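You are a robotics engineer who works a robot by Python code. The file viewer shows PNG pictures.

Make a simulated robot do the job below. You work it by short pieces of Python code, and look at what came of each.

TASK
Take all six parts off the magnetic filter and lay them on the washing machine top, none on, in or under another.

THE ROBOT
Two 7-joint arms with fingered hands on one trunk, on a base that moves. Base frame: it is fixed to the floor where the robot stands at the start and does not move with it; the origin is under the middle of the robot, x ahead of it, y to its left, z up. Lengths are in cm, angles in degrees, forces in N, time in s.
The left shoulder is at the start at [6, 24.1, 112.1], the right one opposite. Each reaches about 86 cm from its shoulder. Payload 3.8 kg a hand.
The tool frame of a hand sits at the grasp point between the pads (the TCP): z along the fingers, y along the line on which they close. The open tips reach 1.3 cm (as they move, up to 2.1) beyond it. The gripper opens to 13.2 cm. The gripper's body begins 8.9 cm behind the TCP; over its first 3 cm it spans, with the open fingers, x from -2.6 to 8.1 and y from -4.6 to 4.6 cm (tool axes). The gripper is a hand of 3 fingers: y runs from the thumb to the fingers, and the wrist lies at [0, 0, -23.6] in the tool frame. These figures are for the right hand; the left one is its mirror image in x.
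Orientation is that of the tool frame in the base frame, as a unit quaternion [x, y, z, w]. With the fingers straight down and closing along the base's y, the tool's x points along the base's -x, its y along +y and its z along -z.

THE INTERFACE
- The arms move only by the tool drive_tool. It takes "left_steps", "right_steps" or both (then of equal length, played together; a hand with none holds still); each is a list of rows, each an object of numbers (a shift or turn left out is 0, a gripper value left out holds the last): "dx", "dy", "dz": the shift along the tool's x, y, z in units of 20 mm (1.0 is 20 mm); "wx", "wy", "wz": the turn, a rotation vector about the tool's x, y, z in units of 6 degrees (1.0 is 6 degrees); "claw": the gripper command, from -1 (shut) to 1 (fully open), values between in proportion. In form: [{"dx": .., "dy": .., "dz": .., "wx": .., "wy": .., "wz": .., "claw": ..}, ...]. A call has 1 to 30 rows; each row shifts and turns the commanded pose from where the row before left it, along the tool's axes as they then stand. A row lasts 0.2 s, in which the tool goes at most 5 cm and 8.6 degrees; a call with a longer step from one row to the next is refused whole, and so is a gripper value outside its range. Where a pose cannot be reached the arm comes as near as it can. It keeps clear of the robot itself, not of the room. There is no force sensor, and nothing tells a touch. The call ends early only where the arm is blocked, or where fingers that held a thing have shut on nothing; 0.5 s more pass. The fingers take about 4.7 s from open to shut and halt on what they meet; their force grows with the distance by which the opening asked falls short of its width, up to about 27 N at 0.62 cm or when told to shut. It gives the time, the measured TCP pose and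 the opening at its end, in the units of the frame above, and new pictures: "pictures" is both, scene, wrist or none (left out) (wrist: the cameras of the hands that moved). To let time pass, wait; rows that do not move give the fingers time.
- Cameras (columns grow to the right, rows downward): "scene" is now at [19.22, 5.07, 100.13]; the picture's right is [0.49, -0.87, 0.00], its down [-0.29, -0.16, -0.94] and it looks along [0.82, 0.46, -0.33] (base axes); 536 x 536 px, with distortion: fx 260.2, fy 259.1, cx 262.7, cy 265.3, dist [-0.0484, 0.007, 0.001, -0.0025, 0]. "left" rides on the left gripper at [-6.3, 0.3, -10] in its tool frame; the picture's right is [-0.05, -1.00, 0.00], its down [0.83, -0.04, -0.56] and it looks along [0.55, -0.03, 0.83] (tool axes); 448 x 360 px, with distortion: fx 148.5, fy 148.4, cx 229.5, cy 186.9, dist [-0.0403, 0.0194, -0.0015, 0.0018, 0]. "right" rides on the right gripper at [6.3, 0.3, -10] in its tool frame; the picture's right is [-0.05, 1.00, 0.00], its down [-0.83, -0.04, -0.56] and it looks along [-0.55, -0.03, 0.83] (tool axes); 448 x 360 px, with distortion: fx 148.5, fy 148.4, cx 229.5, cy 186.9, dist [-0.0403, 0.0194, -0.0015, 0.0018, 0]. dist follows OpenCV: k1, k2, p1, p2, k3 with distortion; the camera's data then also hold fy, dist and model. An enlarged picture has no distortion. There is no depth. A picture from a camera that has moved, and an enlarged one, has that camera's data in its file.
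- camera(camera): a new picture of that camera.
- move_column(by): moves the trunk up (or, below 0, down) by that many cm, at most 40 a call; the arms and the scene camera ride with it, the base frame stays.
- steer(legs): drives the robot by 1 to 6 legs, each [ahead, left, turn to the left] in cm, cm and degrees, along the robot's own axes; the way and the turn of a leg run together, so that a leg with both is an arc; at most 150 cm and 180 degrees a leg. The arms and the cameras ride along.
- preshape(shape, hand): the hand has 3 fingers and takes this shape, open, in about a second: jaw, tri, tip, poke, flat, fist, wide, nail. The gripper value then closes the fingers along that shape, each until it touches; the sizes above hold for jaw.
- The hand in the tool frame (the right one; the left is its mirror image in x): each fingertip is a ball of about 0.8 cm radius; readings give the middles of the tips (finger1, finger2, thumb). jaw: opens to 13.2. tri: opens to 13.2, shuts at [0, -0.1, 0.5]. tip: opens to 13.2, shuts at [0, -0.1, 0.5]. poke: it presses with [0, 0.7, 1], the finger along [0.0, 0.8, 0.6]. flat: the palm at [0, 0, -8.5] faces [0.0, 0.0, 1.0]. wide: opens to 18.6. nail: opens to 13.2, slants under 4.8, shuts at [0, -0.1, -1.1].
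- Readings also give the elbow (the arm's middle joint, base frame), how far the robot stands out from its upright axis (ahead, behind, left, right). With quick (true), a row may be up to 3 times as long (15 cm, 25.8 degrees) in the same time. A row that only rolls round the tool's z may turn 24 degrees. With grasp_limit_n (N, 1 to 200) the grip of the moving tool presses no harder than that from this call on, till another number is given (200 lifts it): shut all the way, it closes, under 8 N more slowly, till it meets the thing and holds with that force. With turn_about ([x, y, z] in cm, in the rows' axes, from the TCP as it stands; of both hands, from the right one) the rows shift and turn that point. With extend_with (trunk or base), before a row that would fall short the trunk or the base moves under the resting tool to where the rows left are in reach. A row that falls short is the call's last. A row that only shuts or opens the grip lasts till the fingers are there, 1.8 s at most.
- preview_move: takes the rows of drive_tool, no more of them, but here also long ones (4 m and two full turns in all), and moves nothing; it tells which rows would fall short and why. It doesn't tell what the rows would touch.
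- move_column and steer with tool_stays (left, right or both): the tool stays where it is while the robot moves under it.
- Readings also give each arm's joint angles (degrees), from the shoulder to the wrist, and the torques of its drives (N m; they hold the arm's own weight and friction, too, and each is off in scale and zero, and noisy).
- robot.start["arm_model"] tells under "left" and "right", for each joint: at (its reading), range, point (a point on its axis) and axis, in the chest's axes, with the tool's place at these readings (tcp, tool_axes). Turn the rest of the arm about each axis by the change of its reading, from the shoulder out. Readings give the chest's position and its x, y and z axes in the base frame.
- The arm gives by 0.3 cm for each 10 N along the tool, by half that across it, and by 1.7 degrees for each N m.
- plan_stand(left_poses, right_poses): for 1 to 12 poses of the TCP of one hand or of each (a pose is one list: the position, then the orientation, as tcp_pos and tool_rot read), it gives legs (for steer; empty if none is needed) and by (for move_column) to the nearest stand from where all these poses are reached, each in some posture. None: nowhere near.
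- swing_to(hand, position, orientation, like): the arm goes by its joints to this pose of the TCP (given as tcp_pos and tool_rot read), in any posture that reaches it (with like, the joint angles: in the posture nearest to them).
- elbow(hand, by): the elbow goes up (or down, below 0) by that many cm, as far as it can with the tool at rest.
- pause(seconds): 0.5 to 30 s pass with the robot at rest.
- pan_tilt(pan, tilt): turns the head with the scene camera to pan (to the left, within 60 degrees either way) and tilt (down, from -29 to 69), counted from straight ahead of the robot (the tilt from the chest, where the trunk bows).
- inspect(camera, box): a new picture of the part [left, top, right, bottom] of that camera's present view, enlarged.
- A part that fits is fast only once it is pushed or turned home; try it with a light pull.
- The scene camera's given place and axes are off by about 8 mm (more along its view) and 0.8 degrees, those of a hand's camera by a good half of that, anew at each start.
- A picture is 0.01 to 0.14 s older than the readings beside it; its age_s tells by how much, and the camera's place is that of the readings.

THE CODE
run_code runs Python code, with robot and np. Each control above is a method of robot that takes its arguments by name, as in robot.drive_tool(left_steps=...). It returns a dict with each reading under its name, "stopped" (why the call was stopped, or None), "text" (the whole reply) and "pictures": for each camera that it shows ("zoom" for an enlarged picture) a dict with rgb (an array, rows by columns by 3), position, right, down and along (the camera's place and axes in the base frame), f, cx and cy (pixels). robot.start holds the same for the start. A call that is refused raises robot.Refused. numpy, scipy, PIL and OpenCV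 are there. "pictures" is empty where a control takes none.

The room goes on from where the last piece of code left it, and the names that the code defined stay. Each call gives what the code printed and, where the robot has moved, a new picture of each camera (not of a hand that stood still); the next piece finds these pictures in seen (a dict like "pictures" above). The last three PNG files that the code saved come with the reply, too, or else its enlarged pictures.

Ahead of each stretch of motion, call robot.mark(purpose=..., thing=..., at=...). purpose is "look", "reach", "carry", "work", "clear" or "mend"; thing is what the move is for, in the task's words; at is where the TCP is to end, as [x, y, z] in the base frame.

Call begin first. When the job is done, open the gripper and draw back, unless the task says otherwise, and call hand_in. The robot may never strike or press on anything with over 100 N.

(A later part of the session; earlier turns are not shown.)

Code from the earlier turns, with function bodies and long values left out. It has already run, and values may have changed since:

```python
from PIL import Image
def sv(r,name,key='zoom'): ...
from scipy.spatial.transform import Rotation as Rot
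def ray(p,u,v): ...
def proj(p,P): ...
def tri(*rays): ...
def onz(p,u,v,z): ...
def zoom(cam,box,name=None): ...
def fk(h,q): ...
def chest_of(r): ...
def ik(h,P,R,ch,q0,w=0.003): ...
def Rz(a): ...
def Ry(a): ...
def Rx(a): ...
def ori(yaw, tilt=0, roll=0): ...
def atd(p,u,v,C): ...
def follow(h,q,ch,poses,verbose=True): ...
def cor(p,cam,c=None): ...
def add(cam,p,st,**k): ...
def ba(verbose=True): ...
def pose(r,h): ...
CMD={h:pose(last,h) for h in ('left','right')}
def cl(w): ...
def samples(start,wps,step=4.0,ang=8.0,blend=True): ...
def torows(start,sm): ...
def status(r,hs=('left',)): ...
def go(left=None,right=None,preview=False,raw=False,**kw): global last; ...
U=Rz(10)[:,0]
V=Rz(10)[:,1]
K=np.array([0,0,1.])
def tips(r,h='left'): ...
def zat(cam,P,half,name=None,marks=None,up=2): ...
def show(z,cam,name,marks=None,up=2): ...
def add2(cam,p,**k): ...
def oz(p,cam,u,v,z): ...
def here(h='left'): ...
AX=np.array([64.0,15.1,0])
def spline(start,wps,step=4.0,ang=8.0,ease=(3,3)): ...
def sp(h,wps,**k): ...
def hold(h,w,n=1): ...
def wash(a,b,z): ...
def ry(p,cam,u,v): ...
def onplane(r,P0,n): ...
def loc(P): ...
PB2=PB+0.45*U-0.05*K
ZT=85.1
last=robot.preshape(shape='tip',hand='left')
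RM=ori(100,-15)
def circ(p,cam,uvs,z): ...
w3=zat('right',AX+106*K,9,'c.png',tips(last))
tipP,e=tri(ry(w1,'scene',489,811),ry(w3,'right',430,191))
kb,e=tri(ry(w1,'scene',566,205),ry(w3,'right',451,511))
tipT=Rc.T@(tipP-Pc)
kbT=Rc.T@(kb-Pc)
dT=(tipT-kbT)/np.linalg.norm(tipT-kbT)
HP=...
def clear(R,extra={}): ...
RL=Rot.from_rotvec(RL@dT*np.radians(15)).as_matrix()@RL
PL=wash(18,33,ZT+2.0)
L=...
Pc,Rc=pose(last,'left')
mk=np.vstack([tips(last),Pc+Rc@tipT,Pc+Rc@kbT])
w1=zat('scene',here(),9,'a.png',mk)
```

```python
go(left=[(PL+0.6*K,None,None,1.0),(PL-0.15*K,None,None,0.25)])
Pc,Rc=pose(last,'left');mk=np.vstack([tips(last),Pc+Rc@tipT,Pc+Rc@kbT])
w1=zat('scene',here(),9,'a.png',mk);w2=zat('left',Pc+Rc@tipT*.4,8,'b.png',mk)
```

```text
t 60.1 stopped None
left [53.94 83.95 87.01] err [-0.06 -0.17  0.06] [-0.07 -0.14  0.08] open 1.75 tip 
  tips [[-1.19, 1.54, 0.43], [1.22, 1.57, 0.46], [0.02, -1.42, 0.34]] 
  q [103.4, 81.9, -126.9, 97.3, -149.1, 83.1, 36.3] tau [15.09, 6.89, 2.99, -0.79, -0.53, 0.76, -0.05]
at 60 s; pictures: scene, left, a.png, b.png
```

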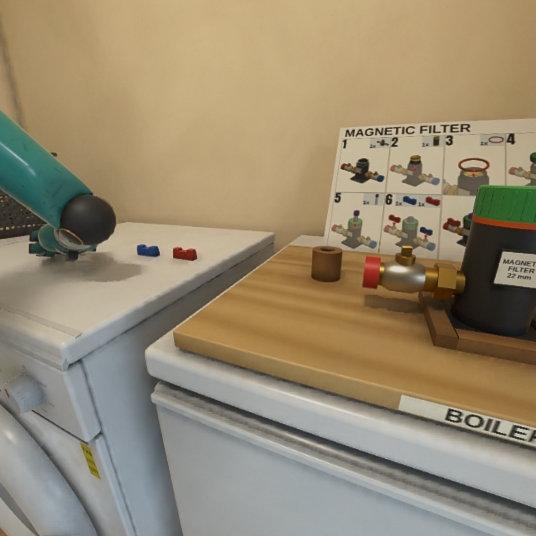

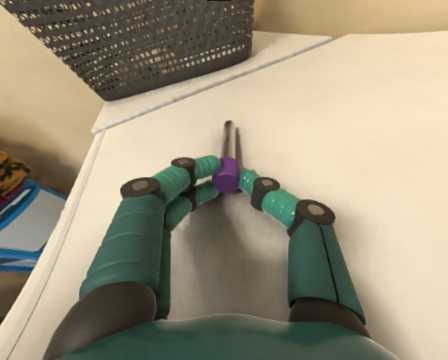

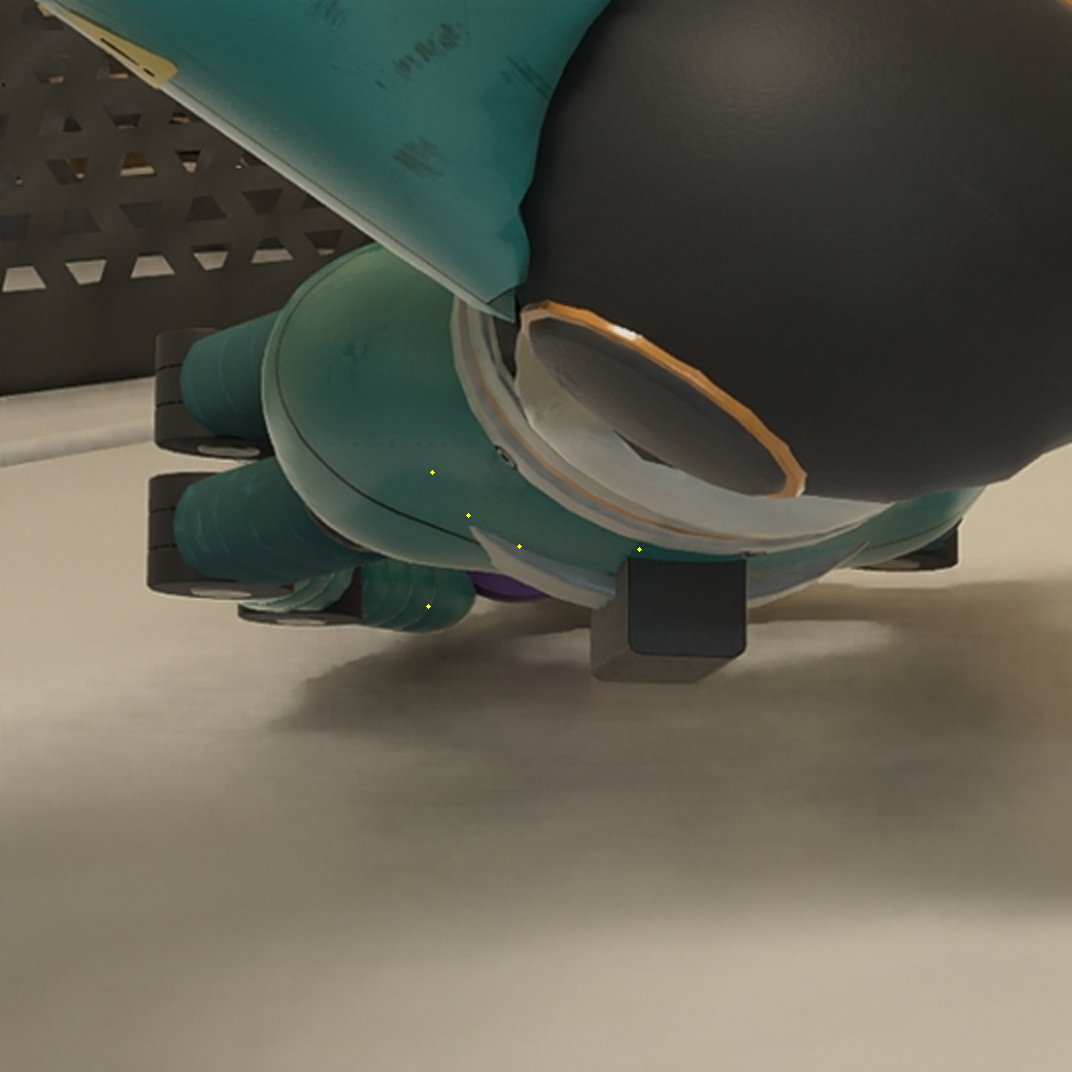

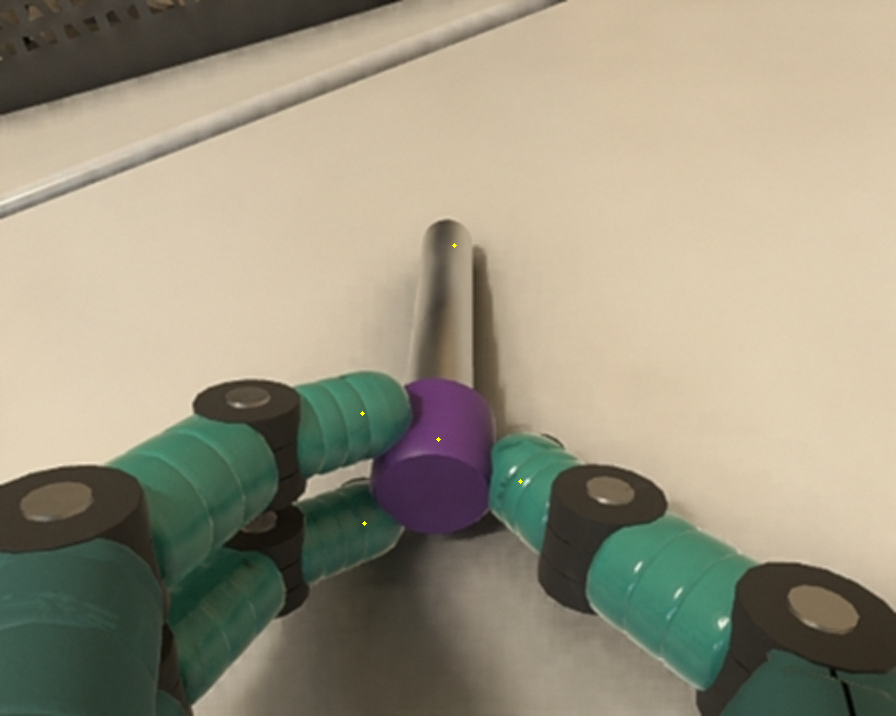

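```python
robot.mark(purpose='clear',thing='magnet',at=list(here()))
P=here()-0.12*K
go(left=[(P,None,None),(P,None,2.2),(P,None,3.0)])
w2=zat('left',Pc+Rc@tipT*.4,8,'b.png',mk)
import time;time.sleep(1.0)
w2b=zat('left',Pc+Rc@tipT*.4,8,'c.png',mk)
```

```text
t 61.6 stopped None
left [54.04 84.12 86.83] err [ 0.04 -0.    0.  ] [-0.    0.04  0.1 ] open 3.07 tip 
  tips [[-1.21, 2.25, 0.5], [1.17, 2.4, 0.48], [-0.01, -2.34, 0.44]] 
  q [103.2, 81.8, -126.9, 97.2, -149.1, 83.1, 36.4] tau [15.24, 7.32, 2.96, -0.69, -0.42, 0.6, -0.06]
at 62 s; pictures: scene, left, b.png, c.png
```

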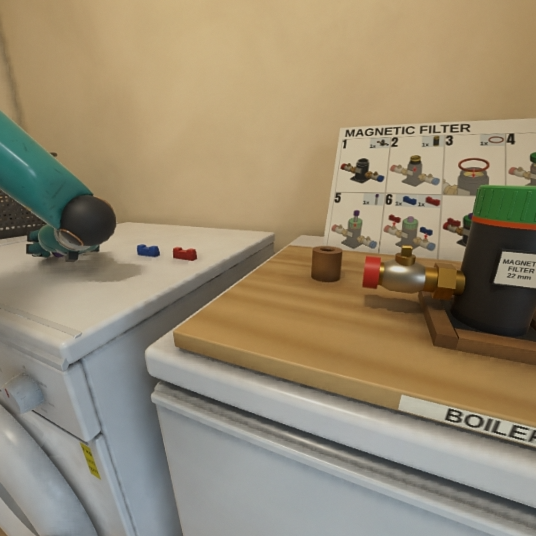

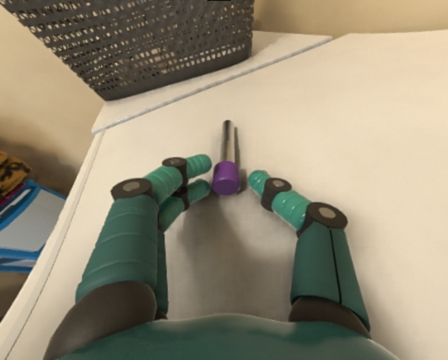

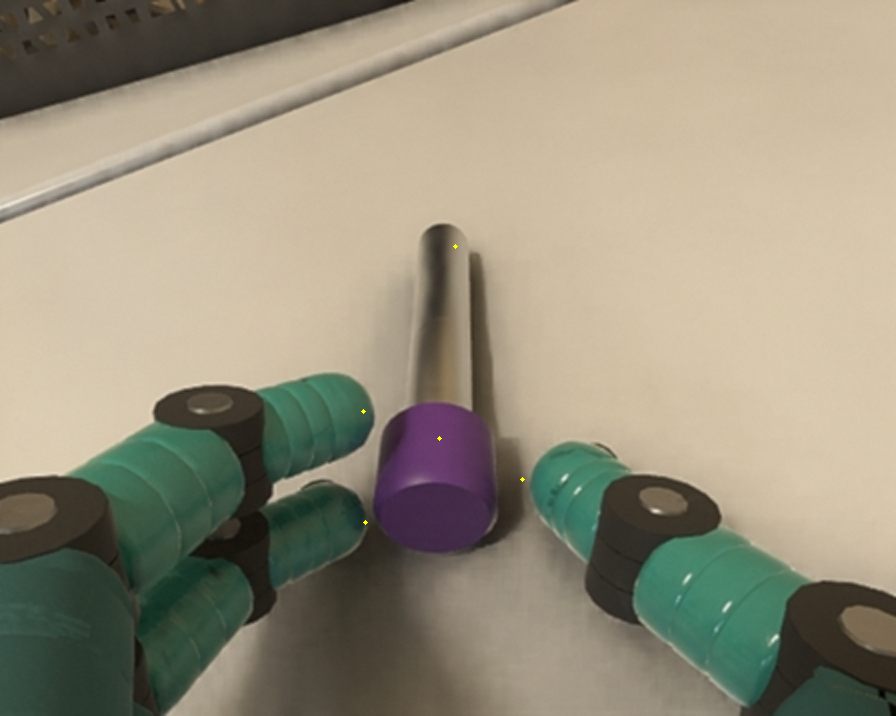

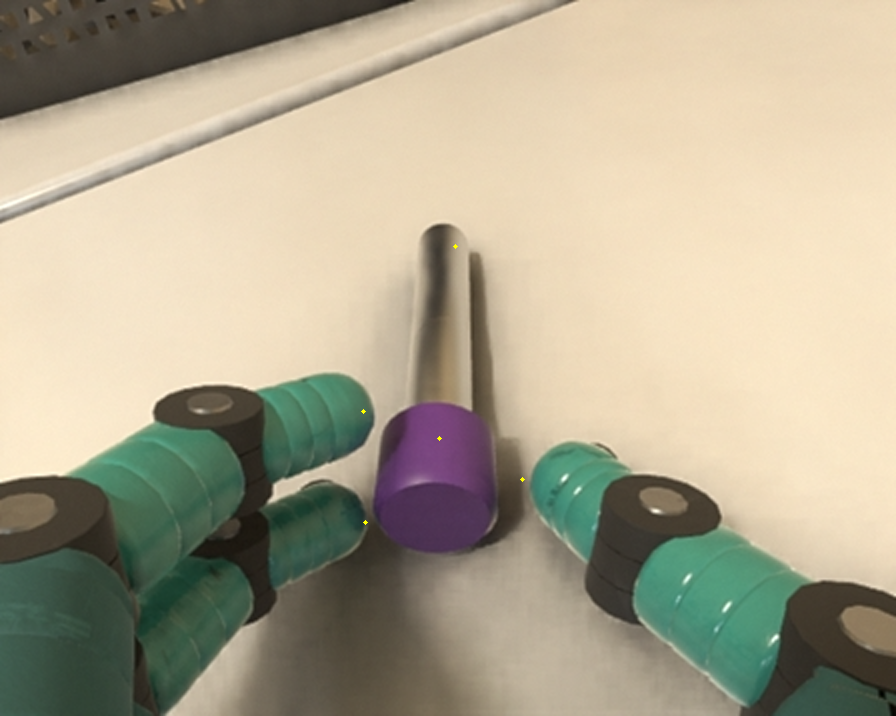

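```python
AX2=AX+0.22*U+0.05*V
RC=ori(100,-30);PC=AX2+98.45*K-0.47*RC[:,2]
robot.mark(purpose='clear',thing='magnet',at=list(here()-3*RL[:,2]+0.8*K))
go(left=[(here()-3*RL[:,2]+0.8*K,None,3.8,1.1)])
robot.mark(purpose='reach',thing='green cap',at=list(PC))
L=sp('left',[(here()-8*V+9*K,ori(85,55),8.4),(PC+14*V+5*K,ori(100,-22),None),(PC+1.0*V+1.8*K,RC,None)],step=4,ease=(2,2.5))
go(left=L,raw=True,preview=True)
go(left=L,raw=True)
w1=zat('scene',AX+99*K+2*V,6,'a.png',tips(last));w2=zat('left',AX+99.5*K,6,'b.png',np.vstack([tips(last),AX2+99.7*K]));w3=zat('right',AX+99*K,7,'c.png',tips(last))
```

```text
t 62.8 stopped None
left [53.62 81.26 88.67] err [-0.06 -0.05  0.06] [ 0.06 -0.16  0.07] open 3.85 tip 
  tips [[-1.12, 2.69, 0.5], [1.25, 2.68, 0.51], [-0.08, -2.76, 0.47]] 
  q [106.0, 83.3, -125.9, 103.9, -148.4, 89.0, 36.0] tau [14.89, 5.99, 3.23, -0.37, -0.37, 0.57, -0.08]
20 rows every row is in reach
left fingertips at the last pose, as now bent (base frame): [[61.2, 16.7, 99.6], [61.5, 14.6, 100.8], [66.8, 16.7, 100.3]]
t 67.3 stopped None
left [ 64.04  16.36 100.54] err [ 0.05 -0.04 -0.12] [ 0.05 -0.   -0.  ] open 8.3 tip 
  tips [[-1.17, 5.04, 0.55], [1.21, 5.0, 0.47], [-0.03, -5.16, 0.32]] 
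  q [121.6, 53.4, -86.8, 100.5, -61.9, 55.0, 67.1] tau [21.24, 6.69, 4.8, -0.36, 0.11, -0.33, -0.06]
at 67 s; pictures: scene, left, a.png, b.png, c.png
```

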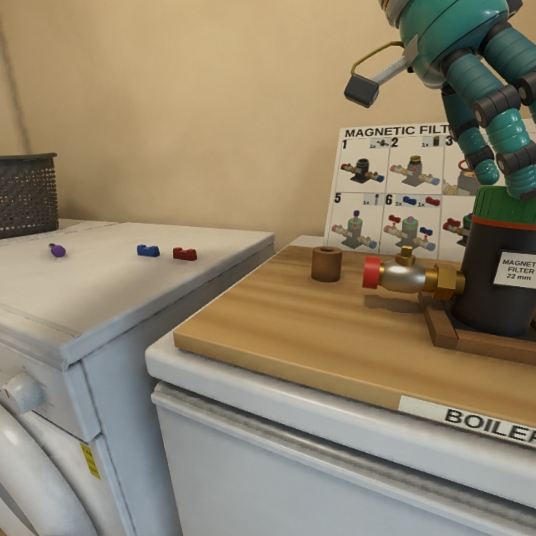

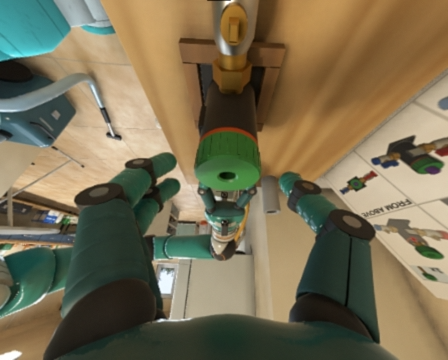

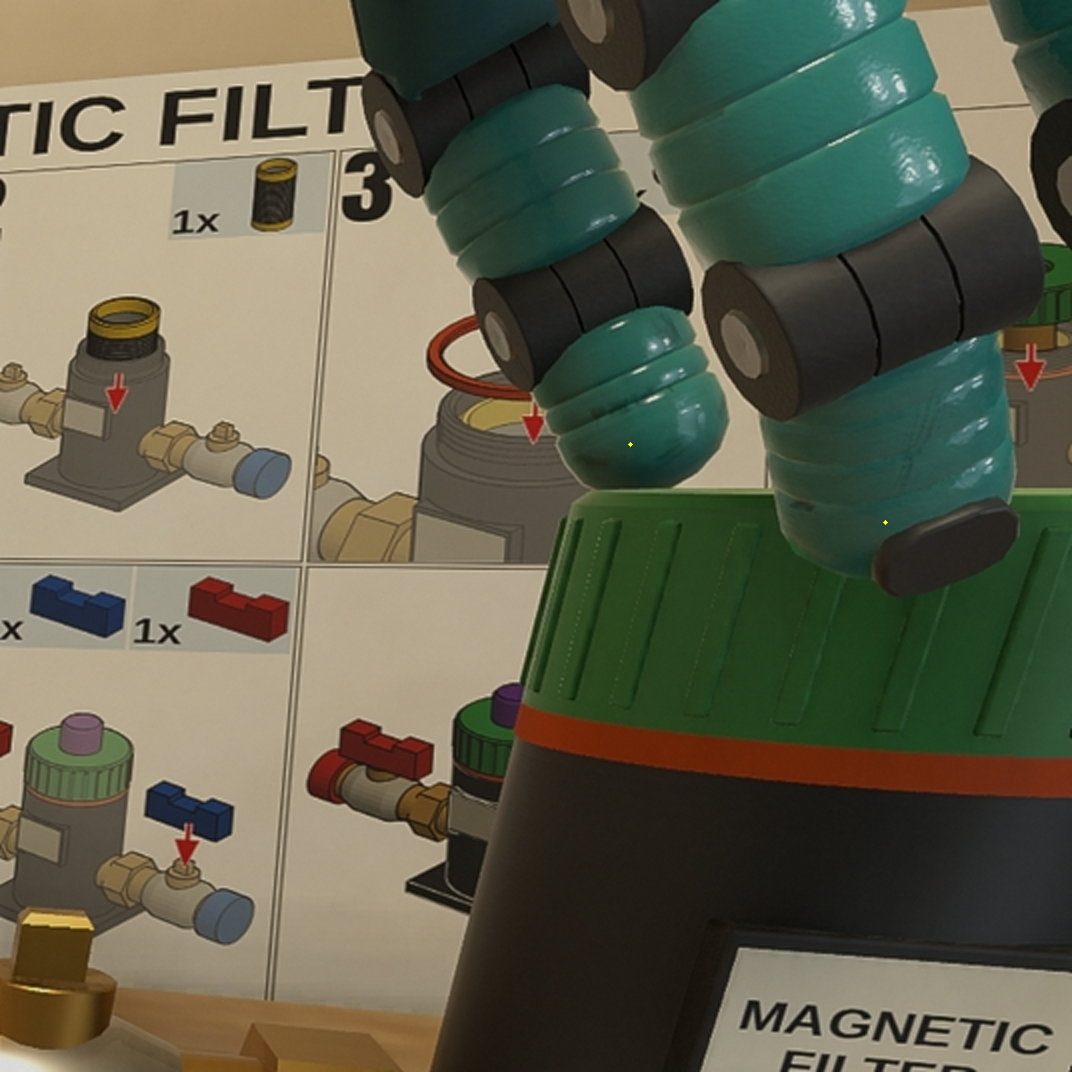

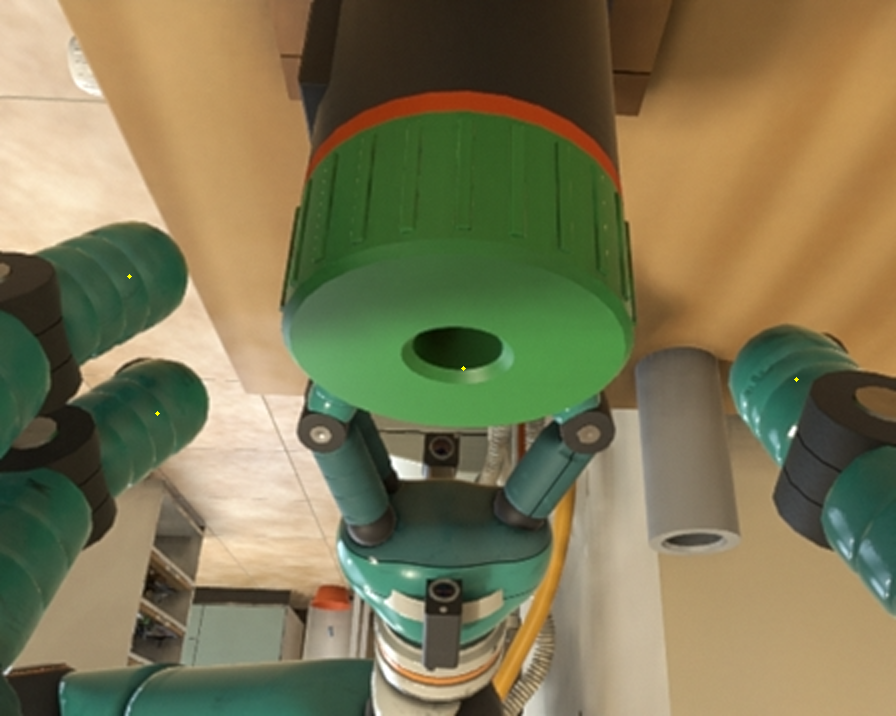

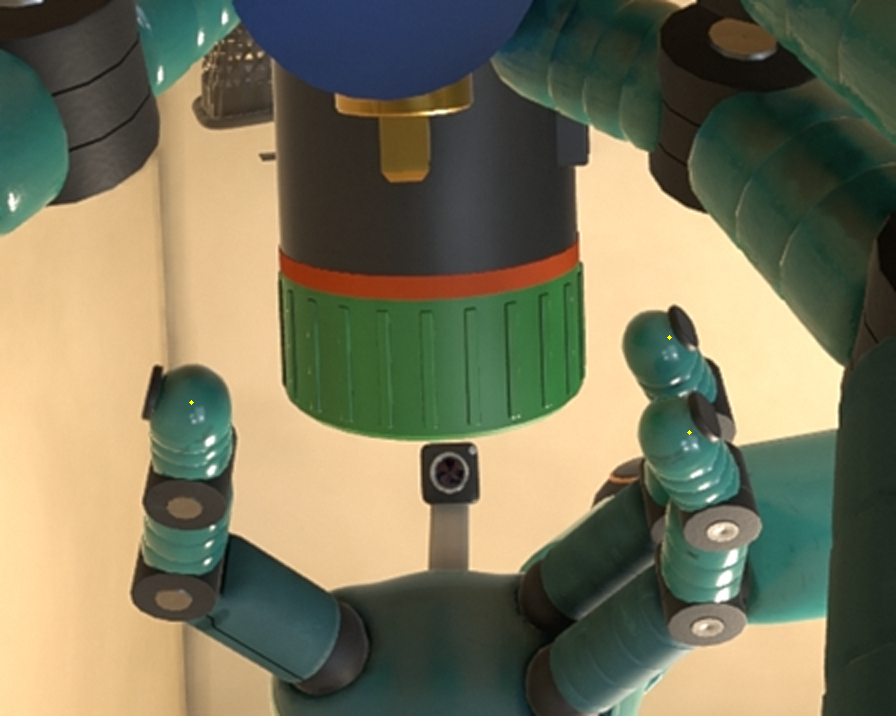

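```python
PC=PC+0.08*V-0.05*U
go(left=[(PC,None,6.8,0.8),(PC,None,0)])
BOX2=[350,150,536,370];ref2=zoom('scene',BOX2)
robot.mark(purpose='work',thing='green cap',at=list(PC+9*K))
go(left=[(here()+0.9*K,None,None,0.23)])
status(last,['right'])
now=zoom('scene',BOX2);Image.fromarray(np.hstack([ref2['rgb'],now['rgb']])).save('a.png')
w2=zat('left',AX+98*K,6,'b.png');w3=zat('right',AX+97*K,8,'c.png')
```

```text
t 69.4 stopped None
left [64.19 15.42 98.78] err [ 0.09 -0.07 -0.08] [ 0.05 -0.   -0.  ] open 5.17 tip 
  tips [[-1.25, 3.27, 0.55], [1.15, 3.38, 0.52], [-0.02, -3.51, 0.37]] 
  q [121.2, 51.5, -88.9, 100.3, -63.1, 52.2, 67.8] tau [21.73, 5.79, 5.13, -0.81, 0.14, -0.27, -0.08]
t 70.5 stopped None
left [64.09 15.3  99.1 ] err [-0.01 -0.19 -0.66] [0.38 0.05 0.08] open 5.03 tip 
  tips [[-1.25, 3.27, 0.55], [1.14, 3.24, 0.6], [-0.02, -3.51, 0.37]] 
  q [121.7, 51.5, -88.7, 100.3, -62.9, 52.8, 68.2] tau [29.86, 9.96, 8.66, -1.82, 0.61, -0.99, -0.11]
t 70.5 stopped None
right [66.26  4.13 90.95] err [-0.12 -0.08  0.03] [0.15 0.03 0.03] open 2.76 jaw 
  tips [[1.14, 1.98, 0.35], [-1.23, 1.83, 0.53], [0.07, -2.22, 0.37]] 
  q [51.7, 70.7, -32.6, 99.3, 129.4, -61.3, -161.0] tau [5.7, 11.65, 6.54, -0.92, -0.68, 0.12, 0.27]
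at 71 s; pictures: scene, left, a.png, b.png, c.png
```

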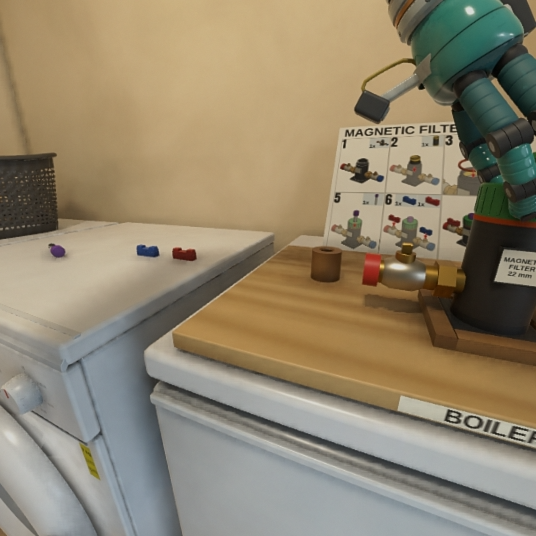

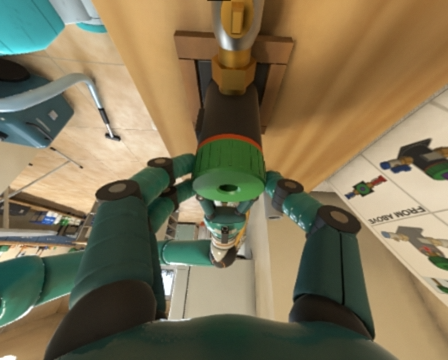

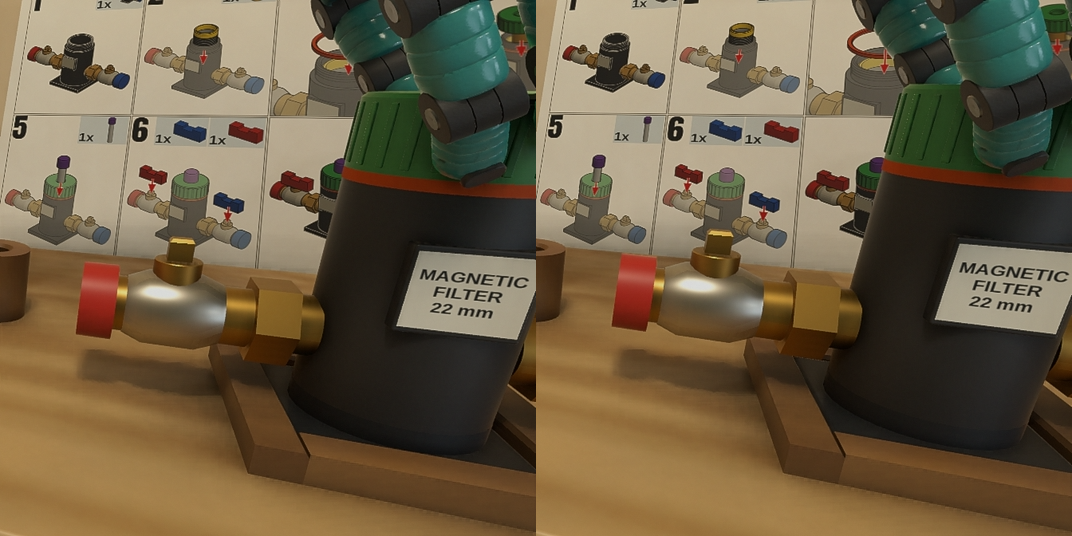

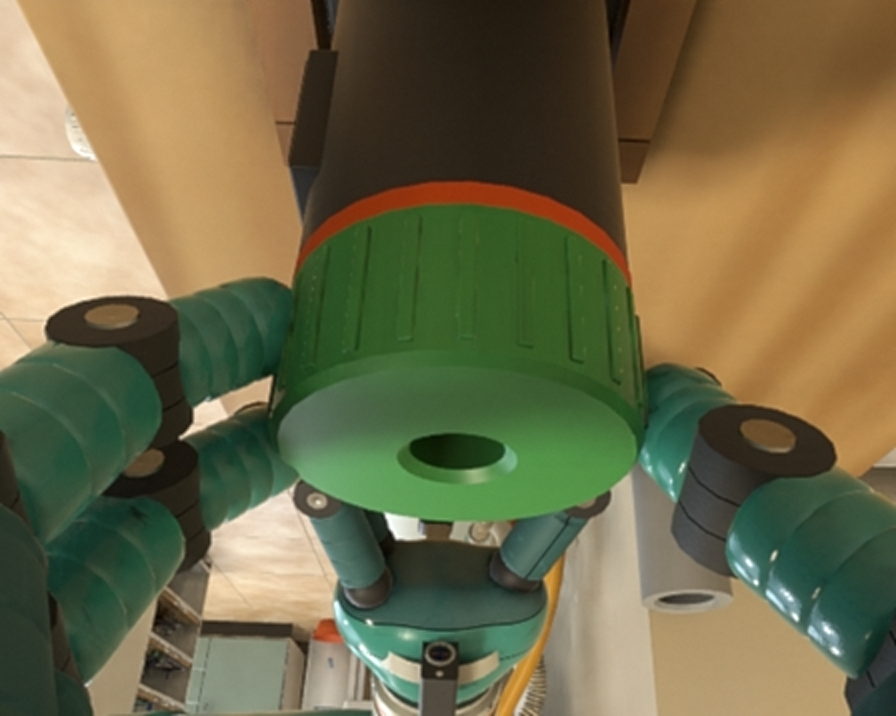

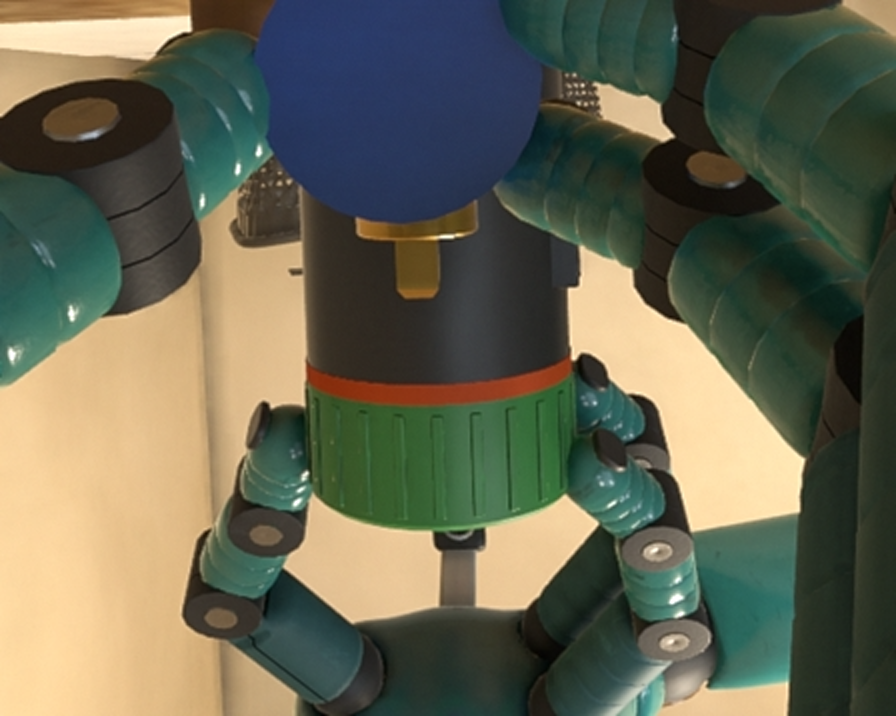

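```python
def wrench(r,h,tau0):
    q=np.array(r[h+'_joint angles']);cp,cR=chest_of(r);p0,R0,_=fk(h,q);J=[]
    for i in range(7):
        dq=q.copy();dq[i]+=0.01;p,R,_=fk(h,dq)
        J.append(np.r_[cR@(p-p0)/100,cR@Rot.from_matrix(R@R0.T).as_rotvec()]/np.radians(0.01))
    W=1/np.array([.5,.5,.3,.2,.07,.07,.03])
    return np.linalg.lstsq(np.array(J)*W[:,None],(np.array(r[h+'_joint torques'])-tau0)*W,rcond=None)[0]
TL0=np.array([21.2,6.7,4.8,-0.3,0.1,-0.33,-0.07]);TR0=np.array([7.55,11.79,8.25,0.6,0.67,0.24,0.27])
print(wrench(last,'left',TL0),wrench(last,'right',TR0))
go(left=[(here()+0.45*K+0.15*V,None,None,0.16)],right=[(here('right')-0.15*K,None,None,0.05)])
print(wrench(last,'left',TL0),wrench(last,'right',TR0))
now=zoom('scene',BOX2);Image.fromarray(np.hstack([ref2['rgb'],now['rgb']])).save('a.png')
w2=zat('left',AX+98*K,6,'b.png');w3=zat('right',AX+97*K,8,'c.png')
```

```text
[-0.75  2.99 15.28  0.31  0.29 -0.17] [ 4.37  0.9  -5.54 -0.42  0.26  0.58]
t 71.4 stopped None
left [64.14 15.46 99.17] err [ 0.06 -0.18 -1.04] [0.56 0.08 0.15] open 4.98 tip 
  tips [[-1.24, 3.2, 0.59], [1.17, 3.35, 0.58], [-0.02, -3.51, 0.37]] 
  q [121.8, 51.6, -88.6, 100.2, -62.7, 53.1, 68.1] tau [32.18, 12.73, 9.4, -2.24, 0.67, -0.94, -0.1]
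right [66.28  4.13 91.  ] err [-0.1  -0.08  0.23] [0.44 0.12 0.08] open 2.76 jaw 
  tips [[1.14, 1.98, 0.35], [-1.24, 1.87, 0.48], [0.07, -2.22, 0.37]] 
  q [51.6, 70.6, -32.5, 99.2, 129.5, -61.4, -161.1] tau [4.0, 10.98, 5.16, -2.23, -2.08, 0.09, 0.22]
[-4.04  8.67 20.07 -0.29 -0.23  0.07] [  9.07   3.01 -10.77  -1.     0.46   1.22]
at 71 s; pictures: scene, a.png, b.png, c.png
```

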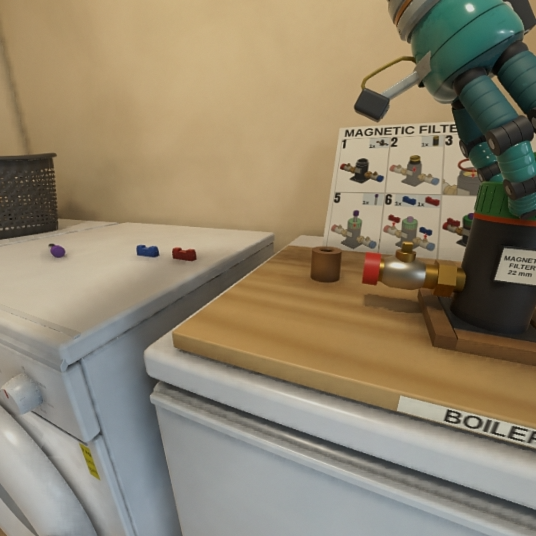

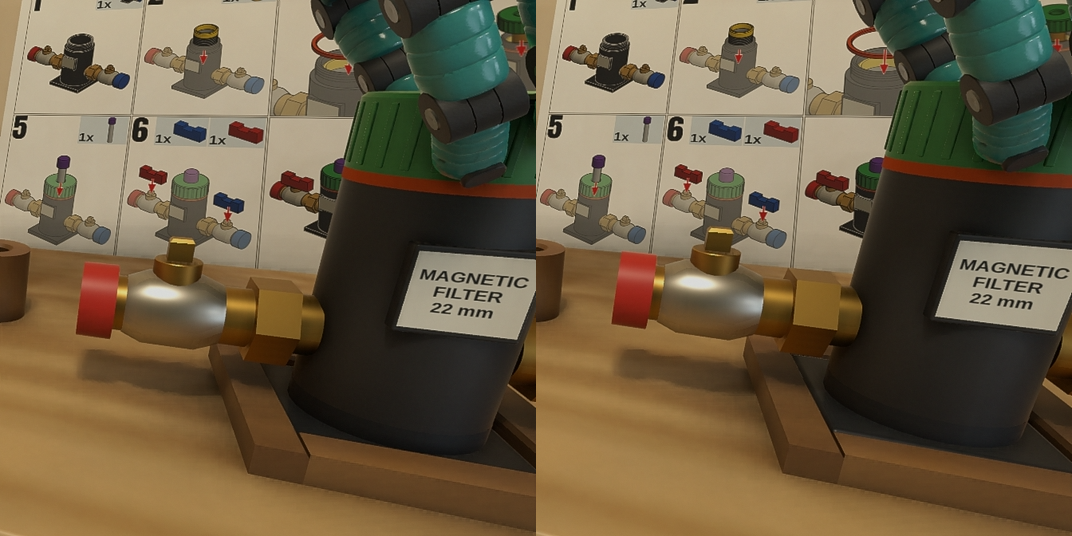

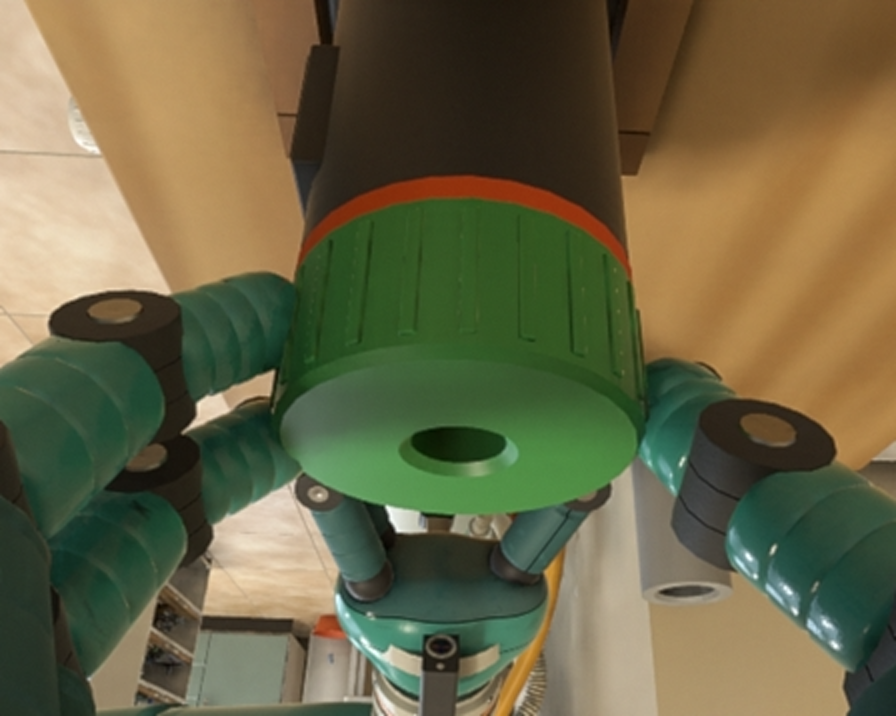

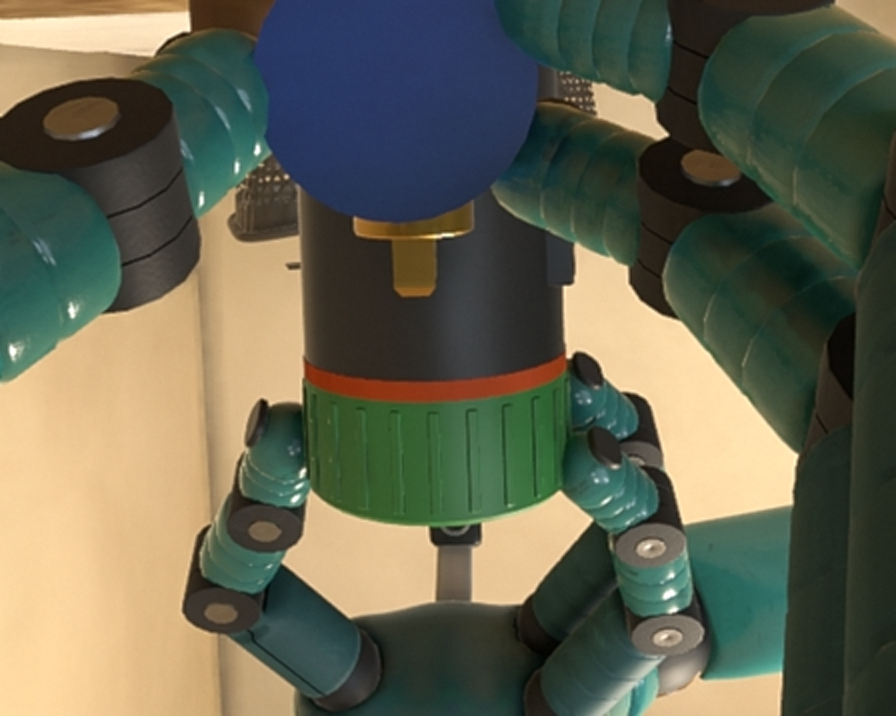

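```python
go(left=[(here()+0.45*K+0.1*V,None,None,0.16)],right=[(here('right')-0.12*K-0.08*U,None,None,0.05)])
print(wrench(last,'left',TL0),wrench(last,'right',TR0))
now=zoom('scene',BOX2);Image.fromarray(np.hstack([ref2['rgb'],now['rgb']])).save('a.png')
w2=zat('left',AX+98*K,6,'b.png');w3=zat('right',AX+97*K,8,'c.png')
```

```text
t 72.3 stopped None
left [64.02 15.42 99.3 ] err [-0.04 -0.32 -1.36] [0.62 0.32 0.09] open 4.98 tip 
  tips [[-1.24, 3.2, 0.59], [1.17, 3.35, 0.58], [-0.02, -3.51, 0.37]] 
  q [121.9, 51.6, -88.5, 100.1, -62.5, 53.4, 68.1] tau [34.81, 15.58, 10.53, -2.72, 0.71, -0.91, -0.11]
right [66.1   4.13 91.18] err [-0.2  -0.06  0.53] [0.51 0.06 0.03] open 2.76 jaw 
  tips [[1.14, 1.98, 0.35], [-1.24, 1.87, 0.48], [0.07, -2.22, 0.37]] 
  q [51.4, 70.6, -32.3, 99.4, 129.6, -61.2, -161.2] tau [3.0, 11.24, 3.62, -1.83, -2.74, -0.28, 0.3]
[-7.37 14.22 25.76 -0.77 -0.77  0.32] [  6.2    3.87 -12.91  -1.56   0.16   0.7 ]
at 72 s; pictures: scene, a.png, b.png, c.png
```

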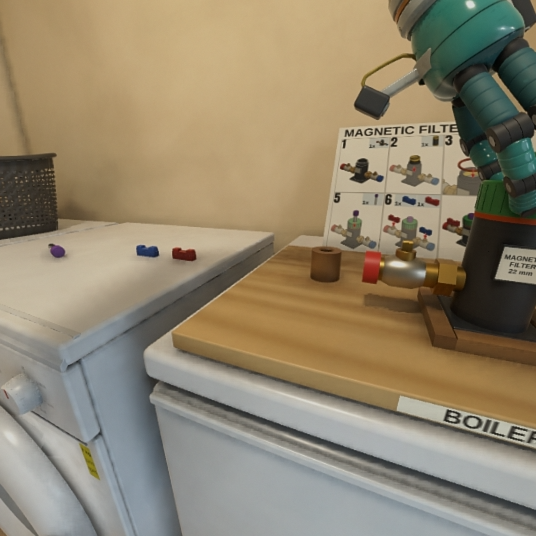

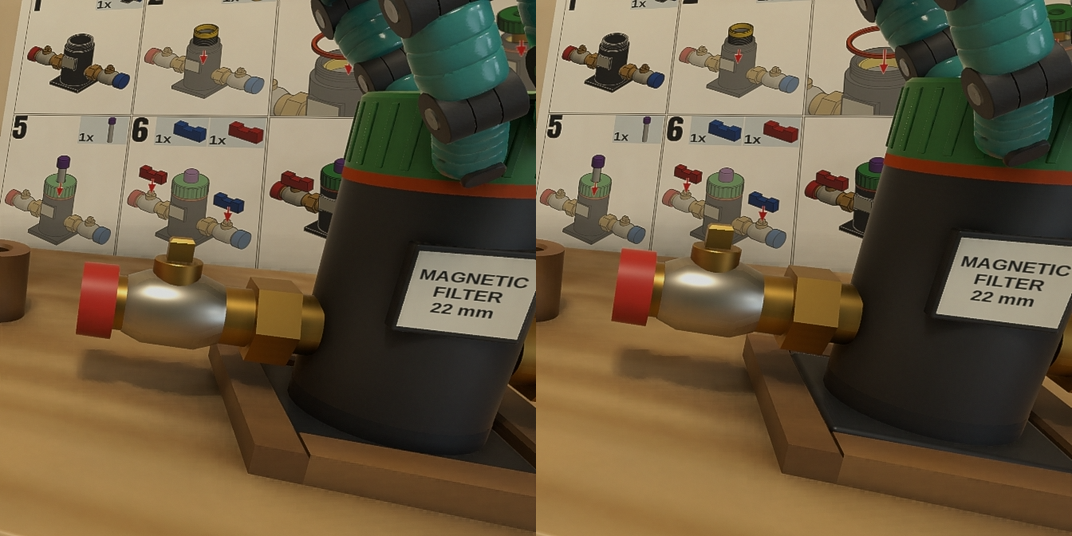

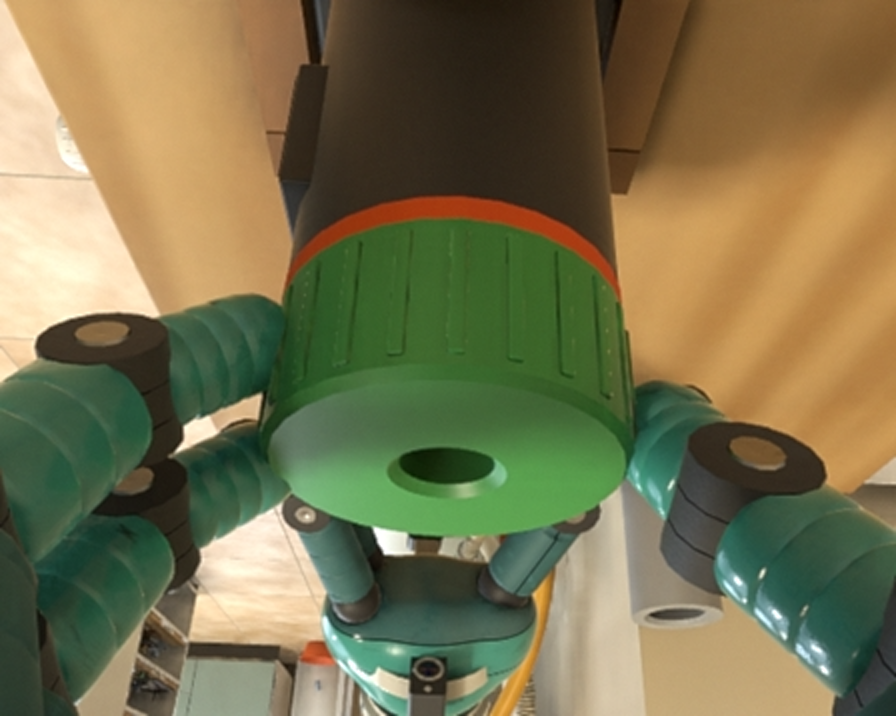

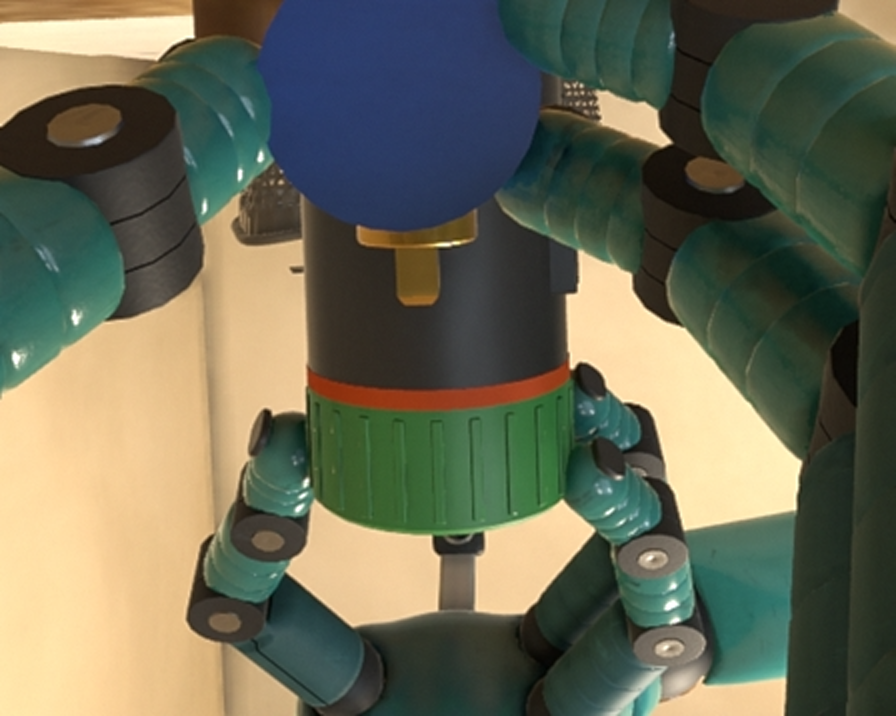

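```python
CC=PC+0.47*RC[:,2]
def capp(th,dz): 
    R=ori(100+th,-30);return (CC-0.47*R[:,2]+dz*K,R,None)
go(left=[capp(0,0.25)+(0.4,)],right=[(PB2-0.1*K-0.05*U,None,None,0.08)])
ref3=zoom('right',[190,170,270,250]);refs=zoom('scene',BOX2)
go(left=[capp(t,0.25) for t in (2,4,6,8,10,12)])
print(wrench(last,'left',TL0),wrench(last,'right',TR0));status(last,['right'])
now=zoom('scene',BOX2);Image.fromarray(np.hstack([refs['rgb'],now['rgb']])).save('a.png')
w2=zat('left',AX+98*K,6,'b.png');n3=zoom('right',[190,170,270,250]);Image.fromarray(np.hstack([ref3['rgb'],n3['rgb']])).save('c.png')
```

```text
t 73.4 stopped None
left [64.02 15.45 99.01] err [-0.08 -0.04 -0.1 ] [ 0.22 -0.1   0.2 ] open 4.98 tip 
  tips [[-1.24, 3.2, 0.59], [1.17, 3.35, 0.58], [-0.02, -3.51, 0.37]] 
  q [121.2, 51.6, -88.6, 100.4, -63.2, 52.5, 68.1] tau [24.51, 8.33, 6.78, -2.0, 0.1, -0.86, -0.2]
right [66.3   4.16 91.01] err [-0.03 -0.04  0.09] [ 0.19  0.07 -0.03] open 2.76 jaw 
  tips [[1.14, 1.98, 0.35], [-1.17, 1.8, 0.46], [0.07, -2.22, 0.37]] 
  q [51.5, 70.5, -32.5, 99.2, 129.2, -61.3, -161.0] tau [6.18, 10.85, 6.21, -0.03, -0.24, -0.12, 0.3]
t 75.0 stopped None
left [64.01 15.48 98.92] err [-0.05  0.   -0.19] [ 0.19  0.09 -0.07] open 4.93 tip 
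  tips [[-1.24, 3.2, 0.59], [1.17, 3.35, 0.58], [-0.02, -3.51, 0.37]] 
  q [125.4, 52.8, -93.1, 106.0, -70.3, 46.9, 87.0] tau [22.68, 6.28, 5.32, -1.22, -0.1, -0.76, -0.01]
[ 3.05 -3.02  1.11  0.47  0.26  0.04] [ 0.78  0.62 -4.73 -0.37  0.08  0.21]
t 75.0 stopped None
right [66.3   4.17 91.04] err [-0.03 -0.03  0.12] [ 0.22  0.05 -0.15] open 2.76 jaw 
  tips [[1.14, 1.98, 0.35], [-1.17, 1.8, 0.46], [0.07, -2.22, 0.37]] 
  q [51.5, 70.5, -32.5, 99.2, 129.2, -61.3, -161.0] tau [5.62, 11.61, 6.27, 0.05, -0.36, -0.22, 0.29]
at 75 s; pictures: scene, left, a.png, b.png, c.png
```

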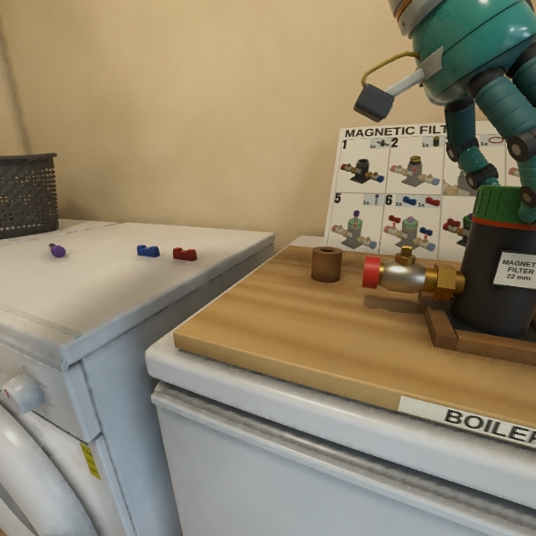

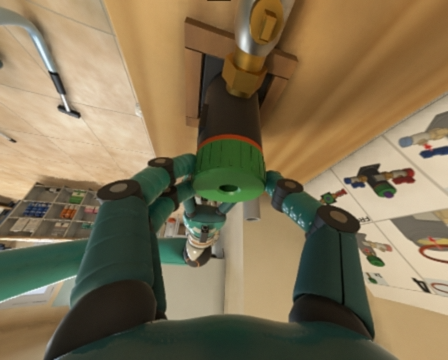

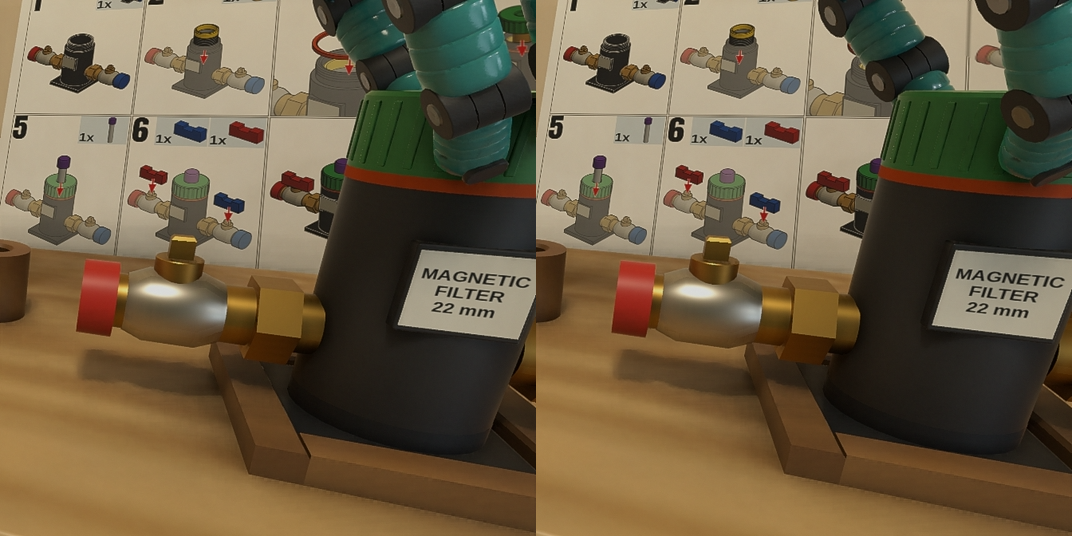

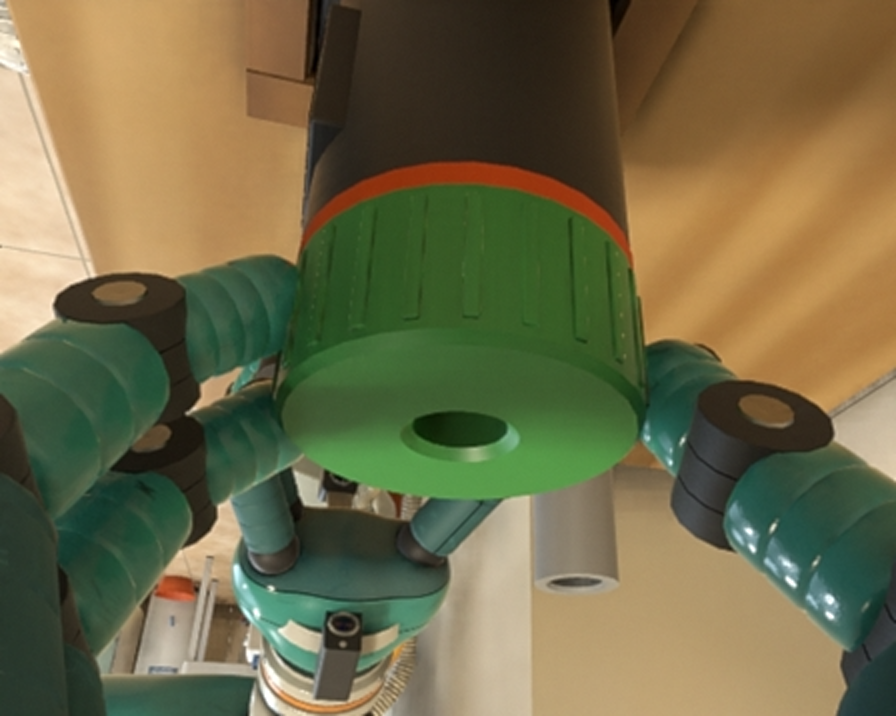

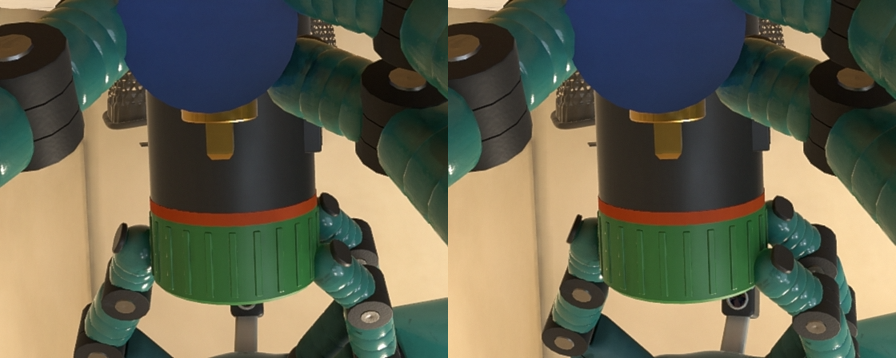

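```python
go(left=[capp(t,0.3) for t in range(18,125,6)],preview=True);
follow('left',np.array(last['left_joint angles']),chest_of(last),[(t,)+capp(t,0)[:2] for t in (30,50,70,90,110)]);
```

```text
18 rows left hand would fall short: row 13, 14, 15, 16, 17, 18 (row 13: joint 6, 7 at its end (1 is at the shoulder); short by 0.1 cm and 5.0 degrees; another posture of the arm reaches the last pose; with extend_with the robot looks for a place from which the rows are in reach)
left fingertips at the last pose, as now bent (base frame): [[65.4, 12.2, 98.0], [67.1, 13.5, 99.2], [61.8, 17.9, 98.8]]
   30 [132.  52. -99. 112. -84.  44. 120.] 0.01 [ 45.  51. 128.]
   50 [ 136.   48. -100.  116.  -96.   50.  153.] 0.01 [ 45.  48. 130.]
   70 [ 117.   41.  -76.  114. -108.   82.  172.] 0.07 [ 49.  47. 120.]
   90 [  95.   22.  -49.  107. -131.  115.  172.] 2.08 [ 50.  41. 106.]
   110 [  94.   15.  -45.   90. -140.  115.  172.] 8.62 [ 50.  37. 105.]
at 75 s; pictures: scene
```

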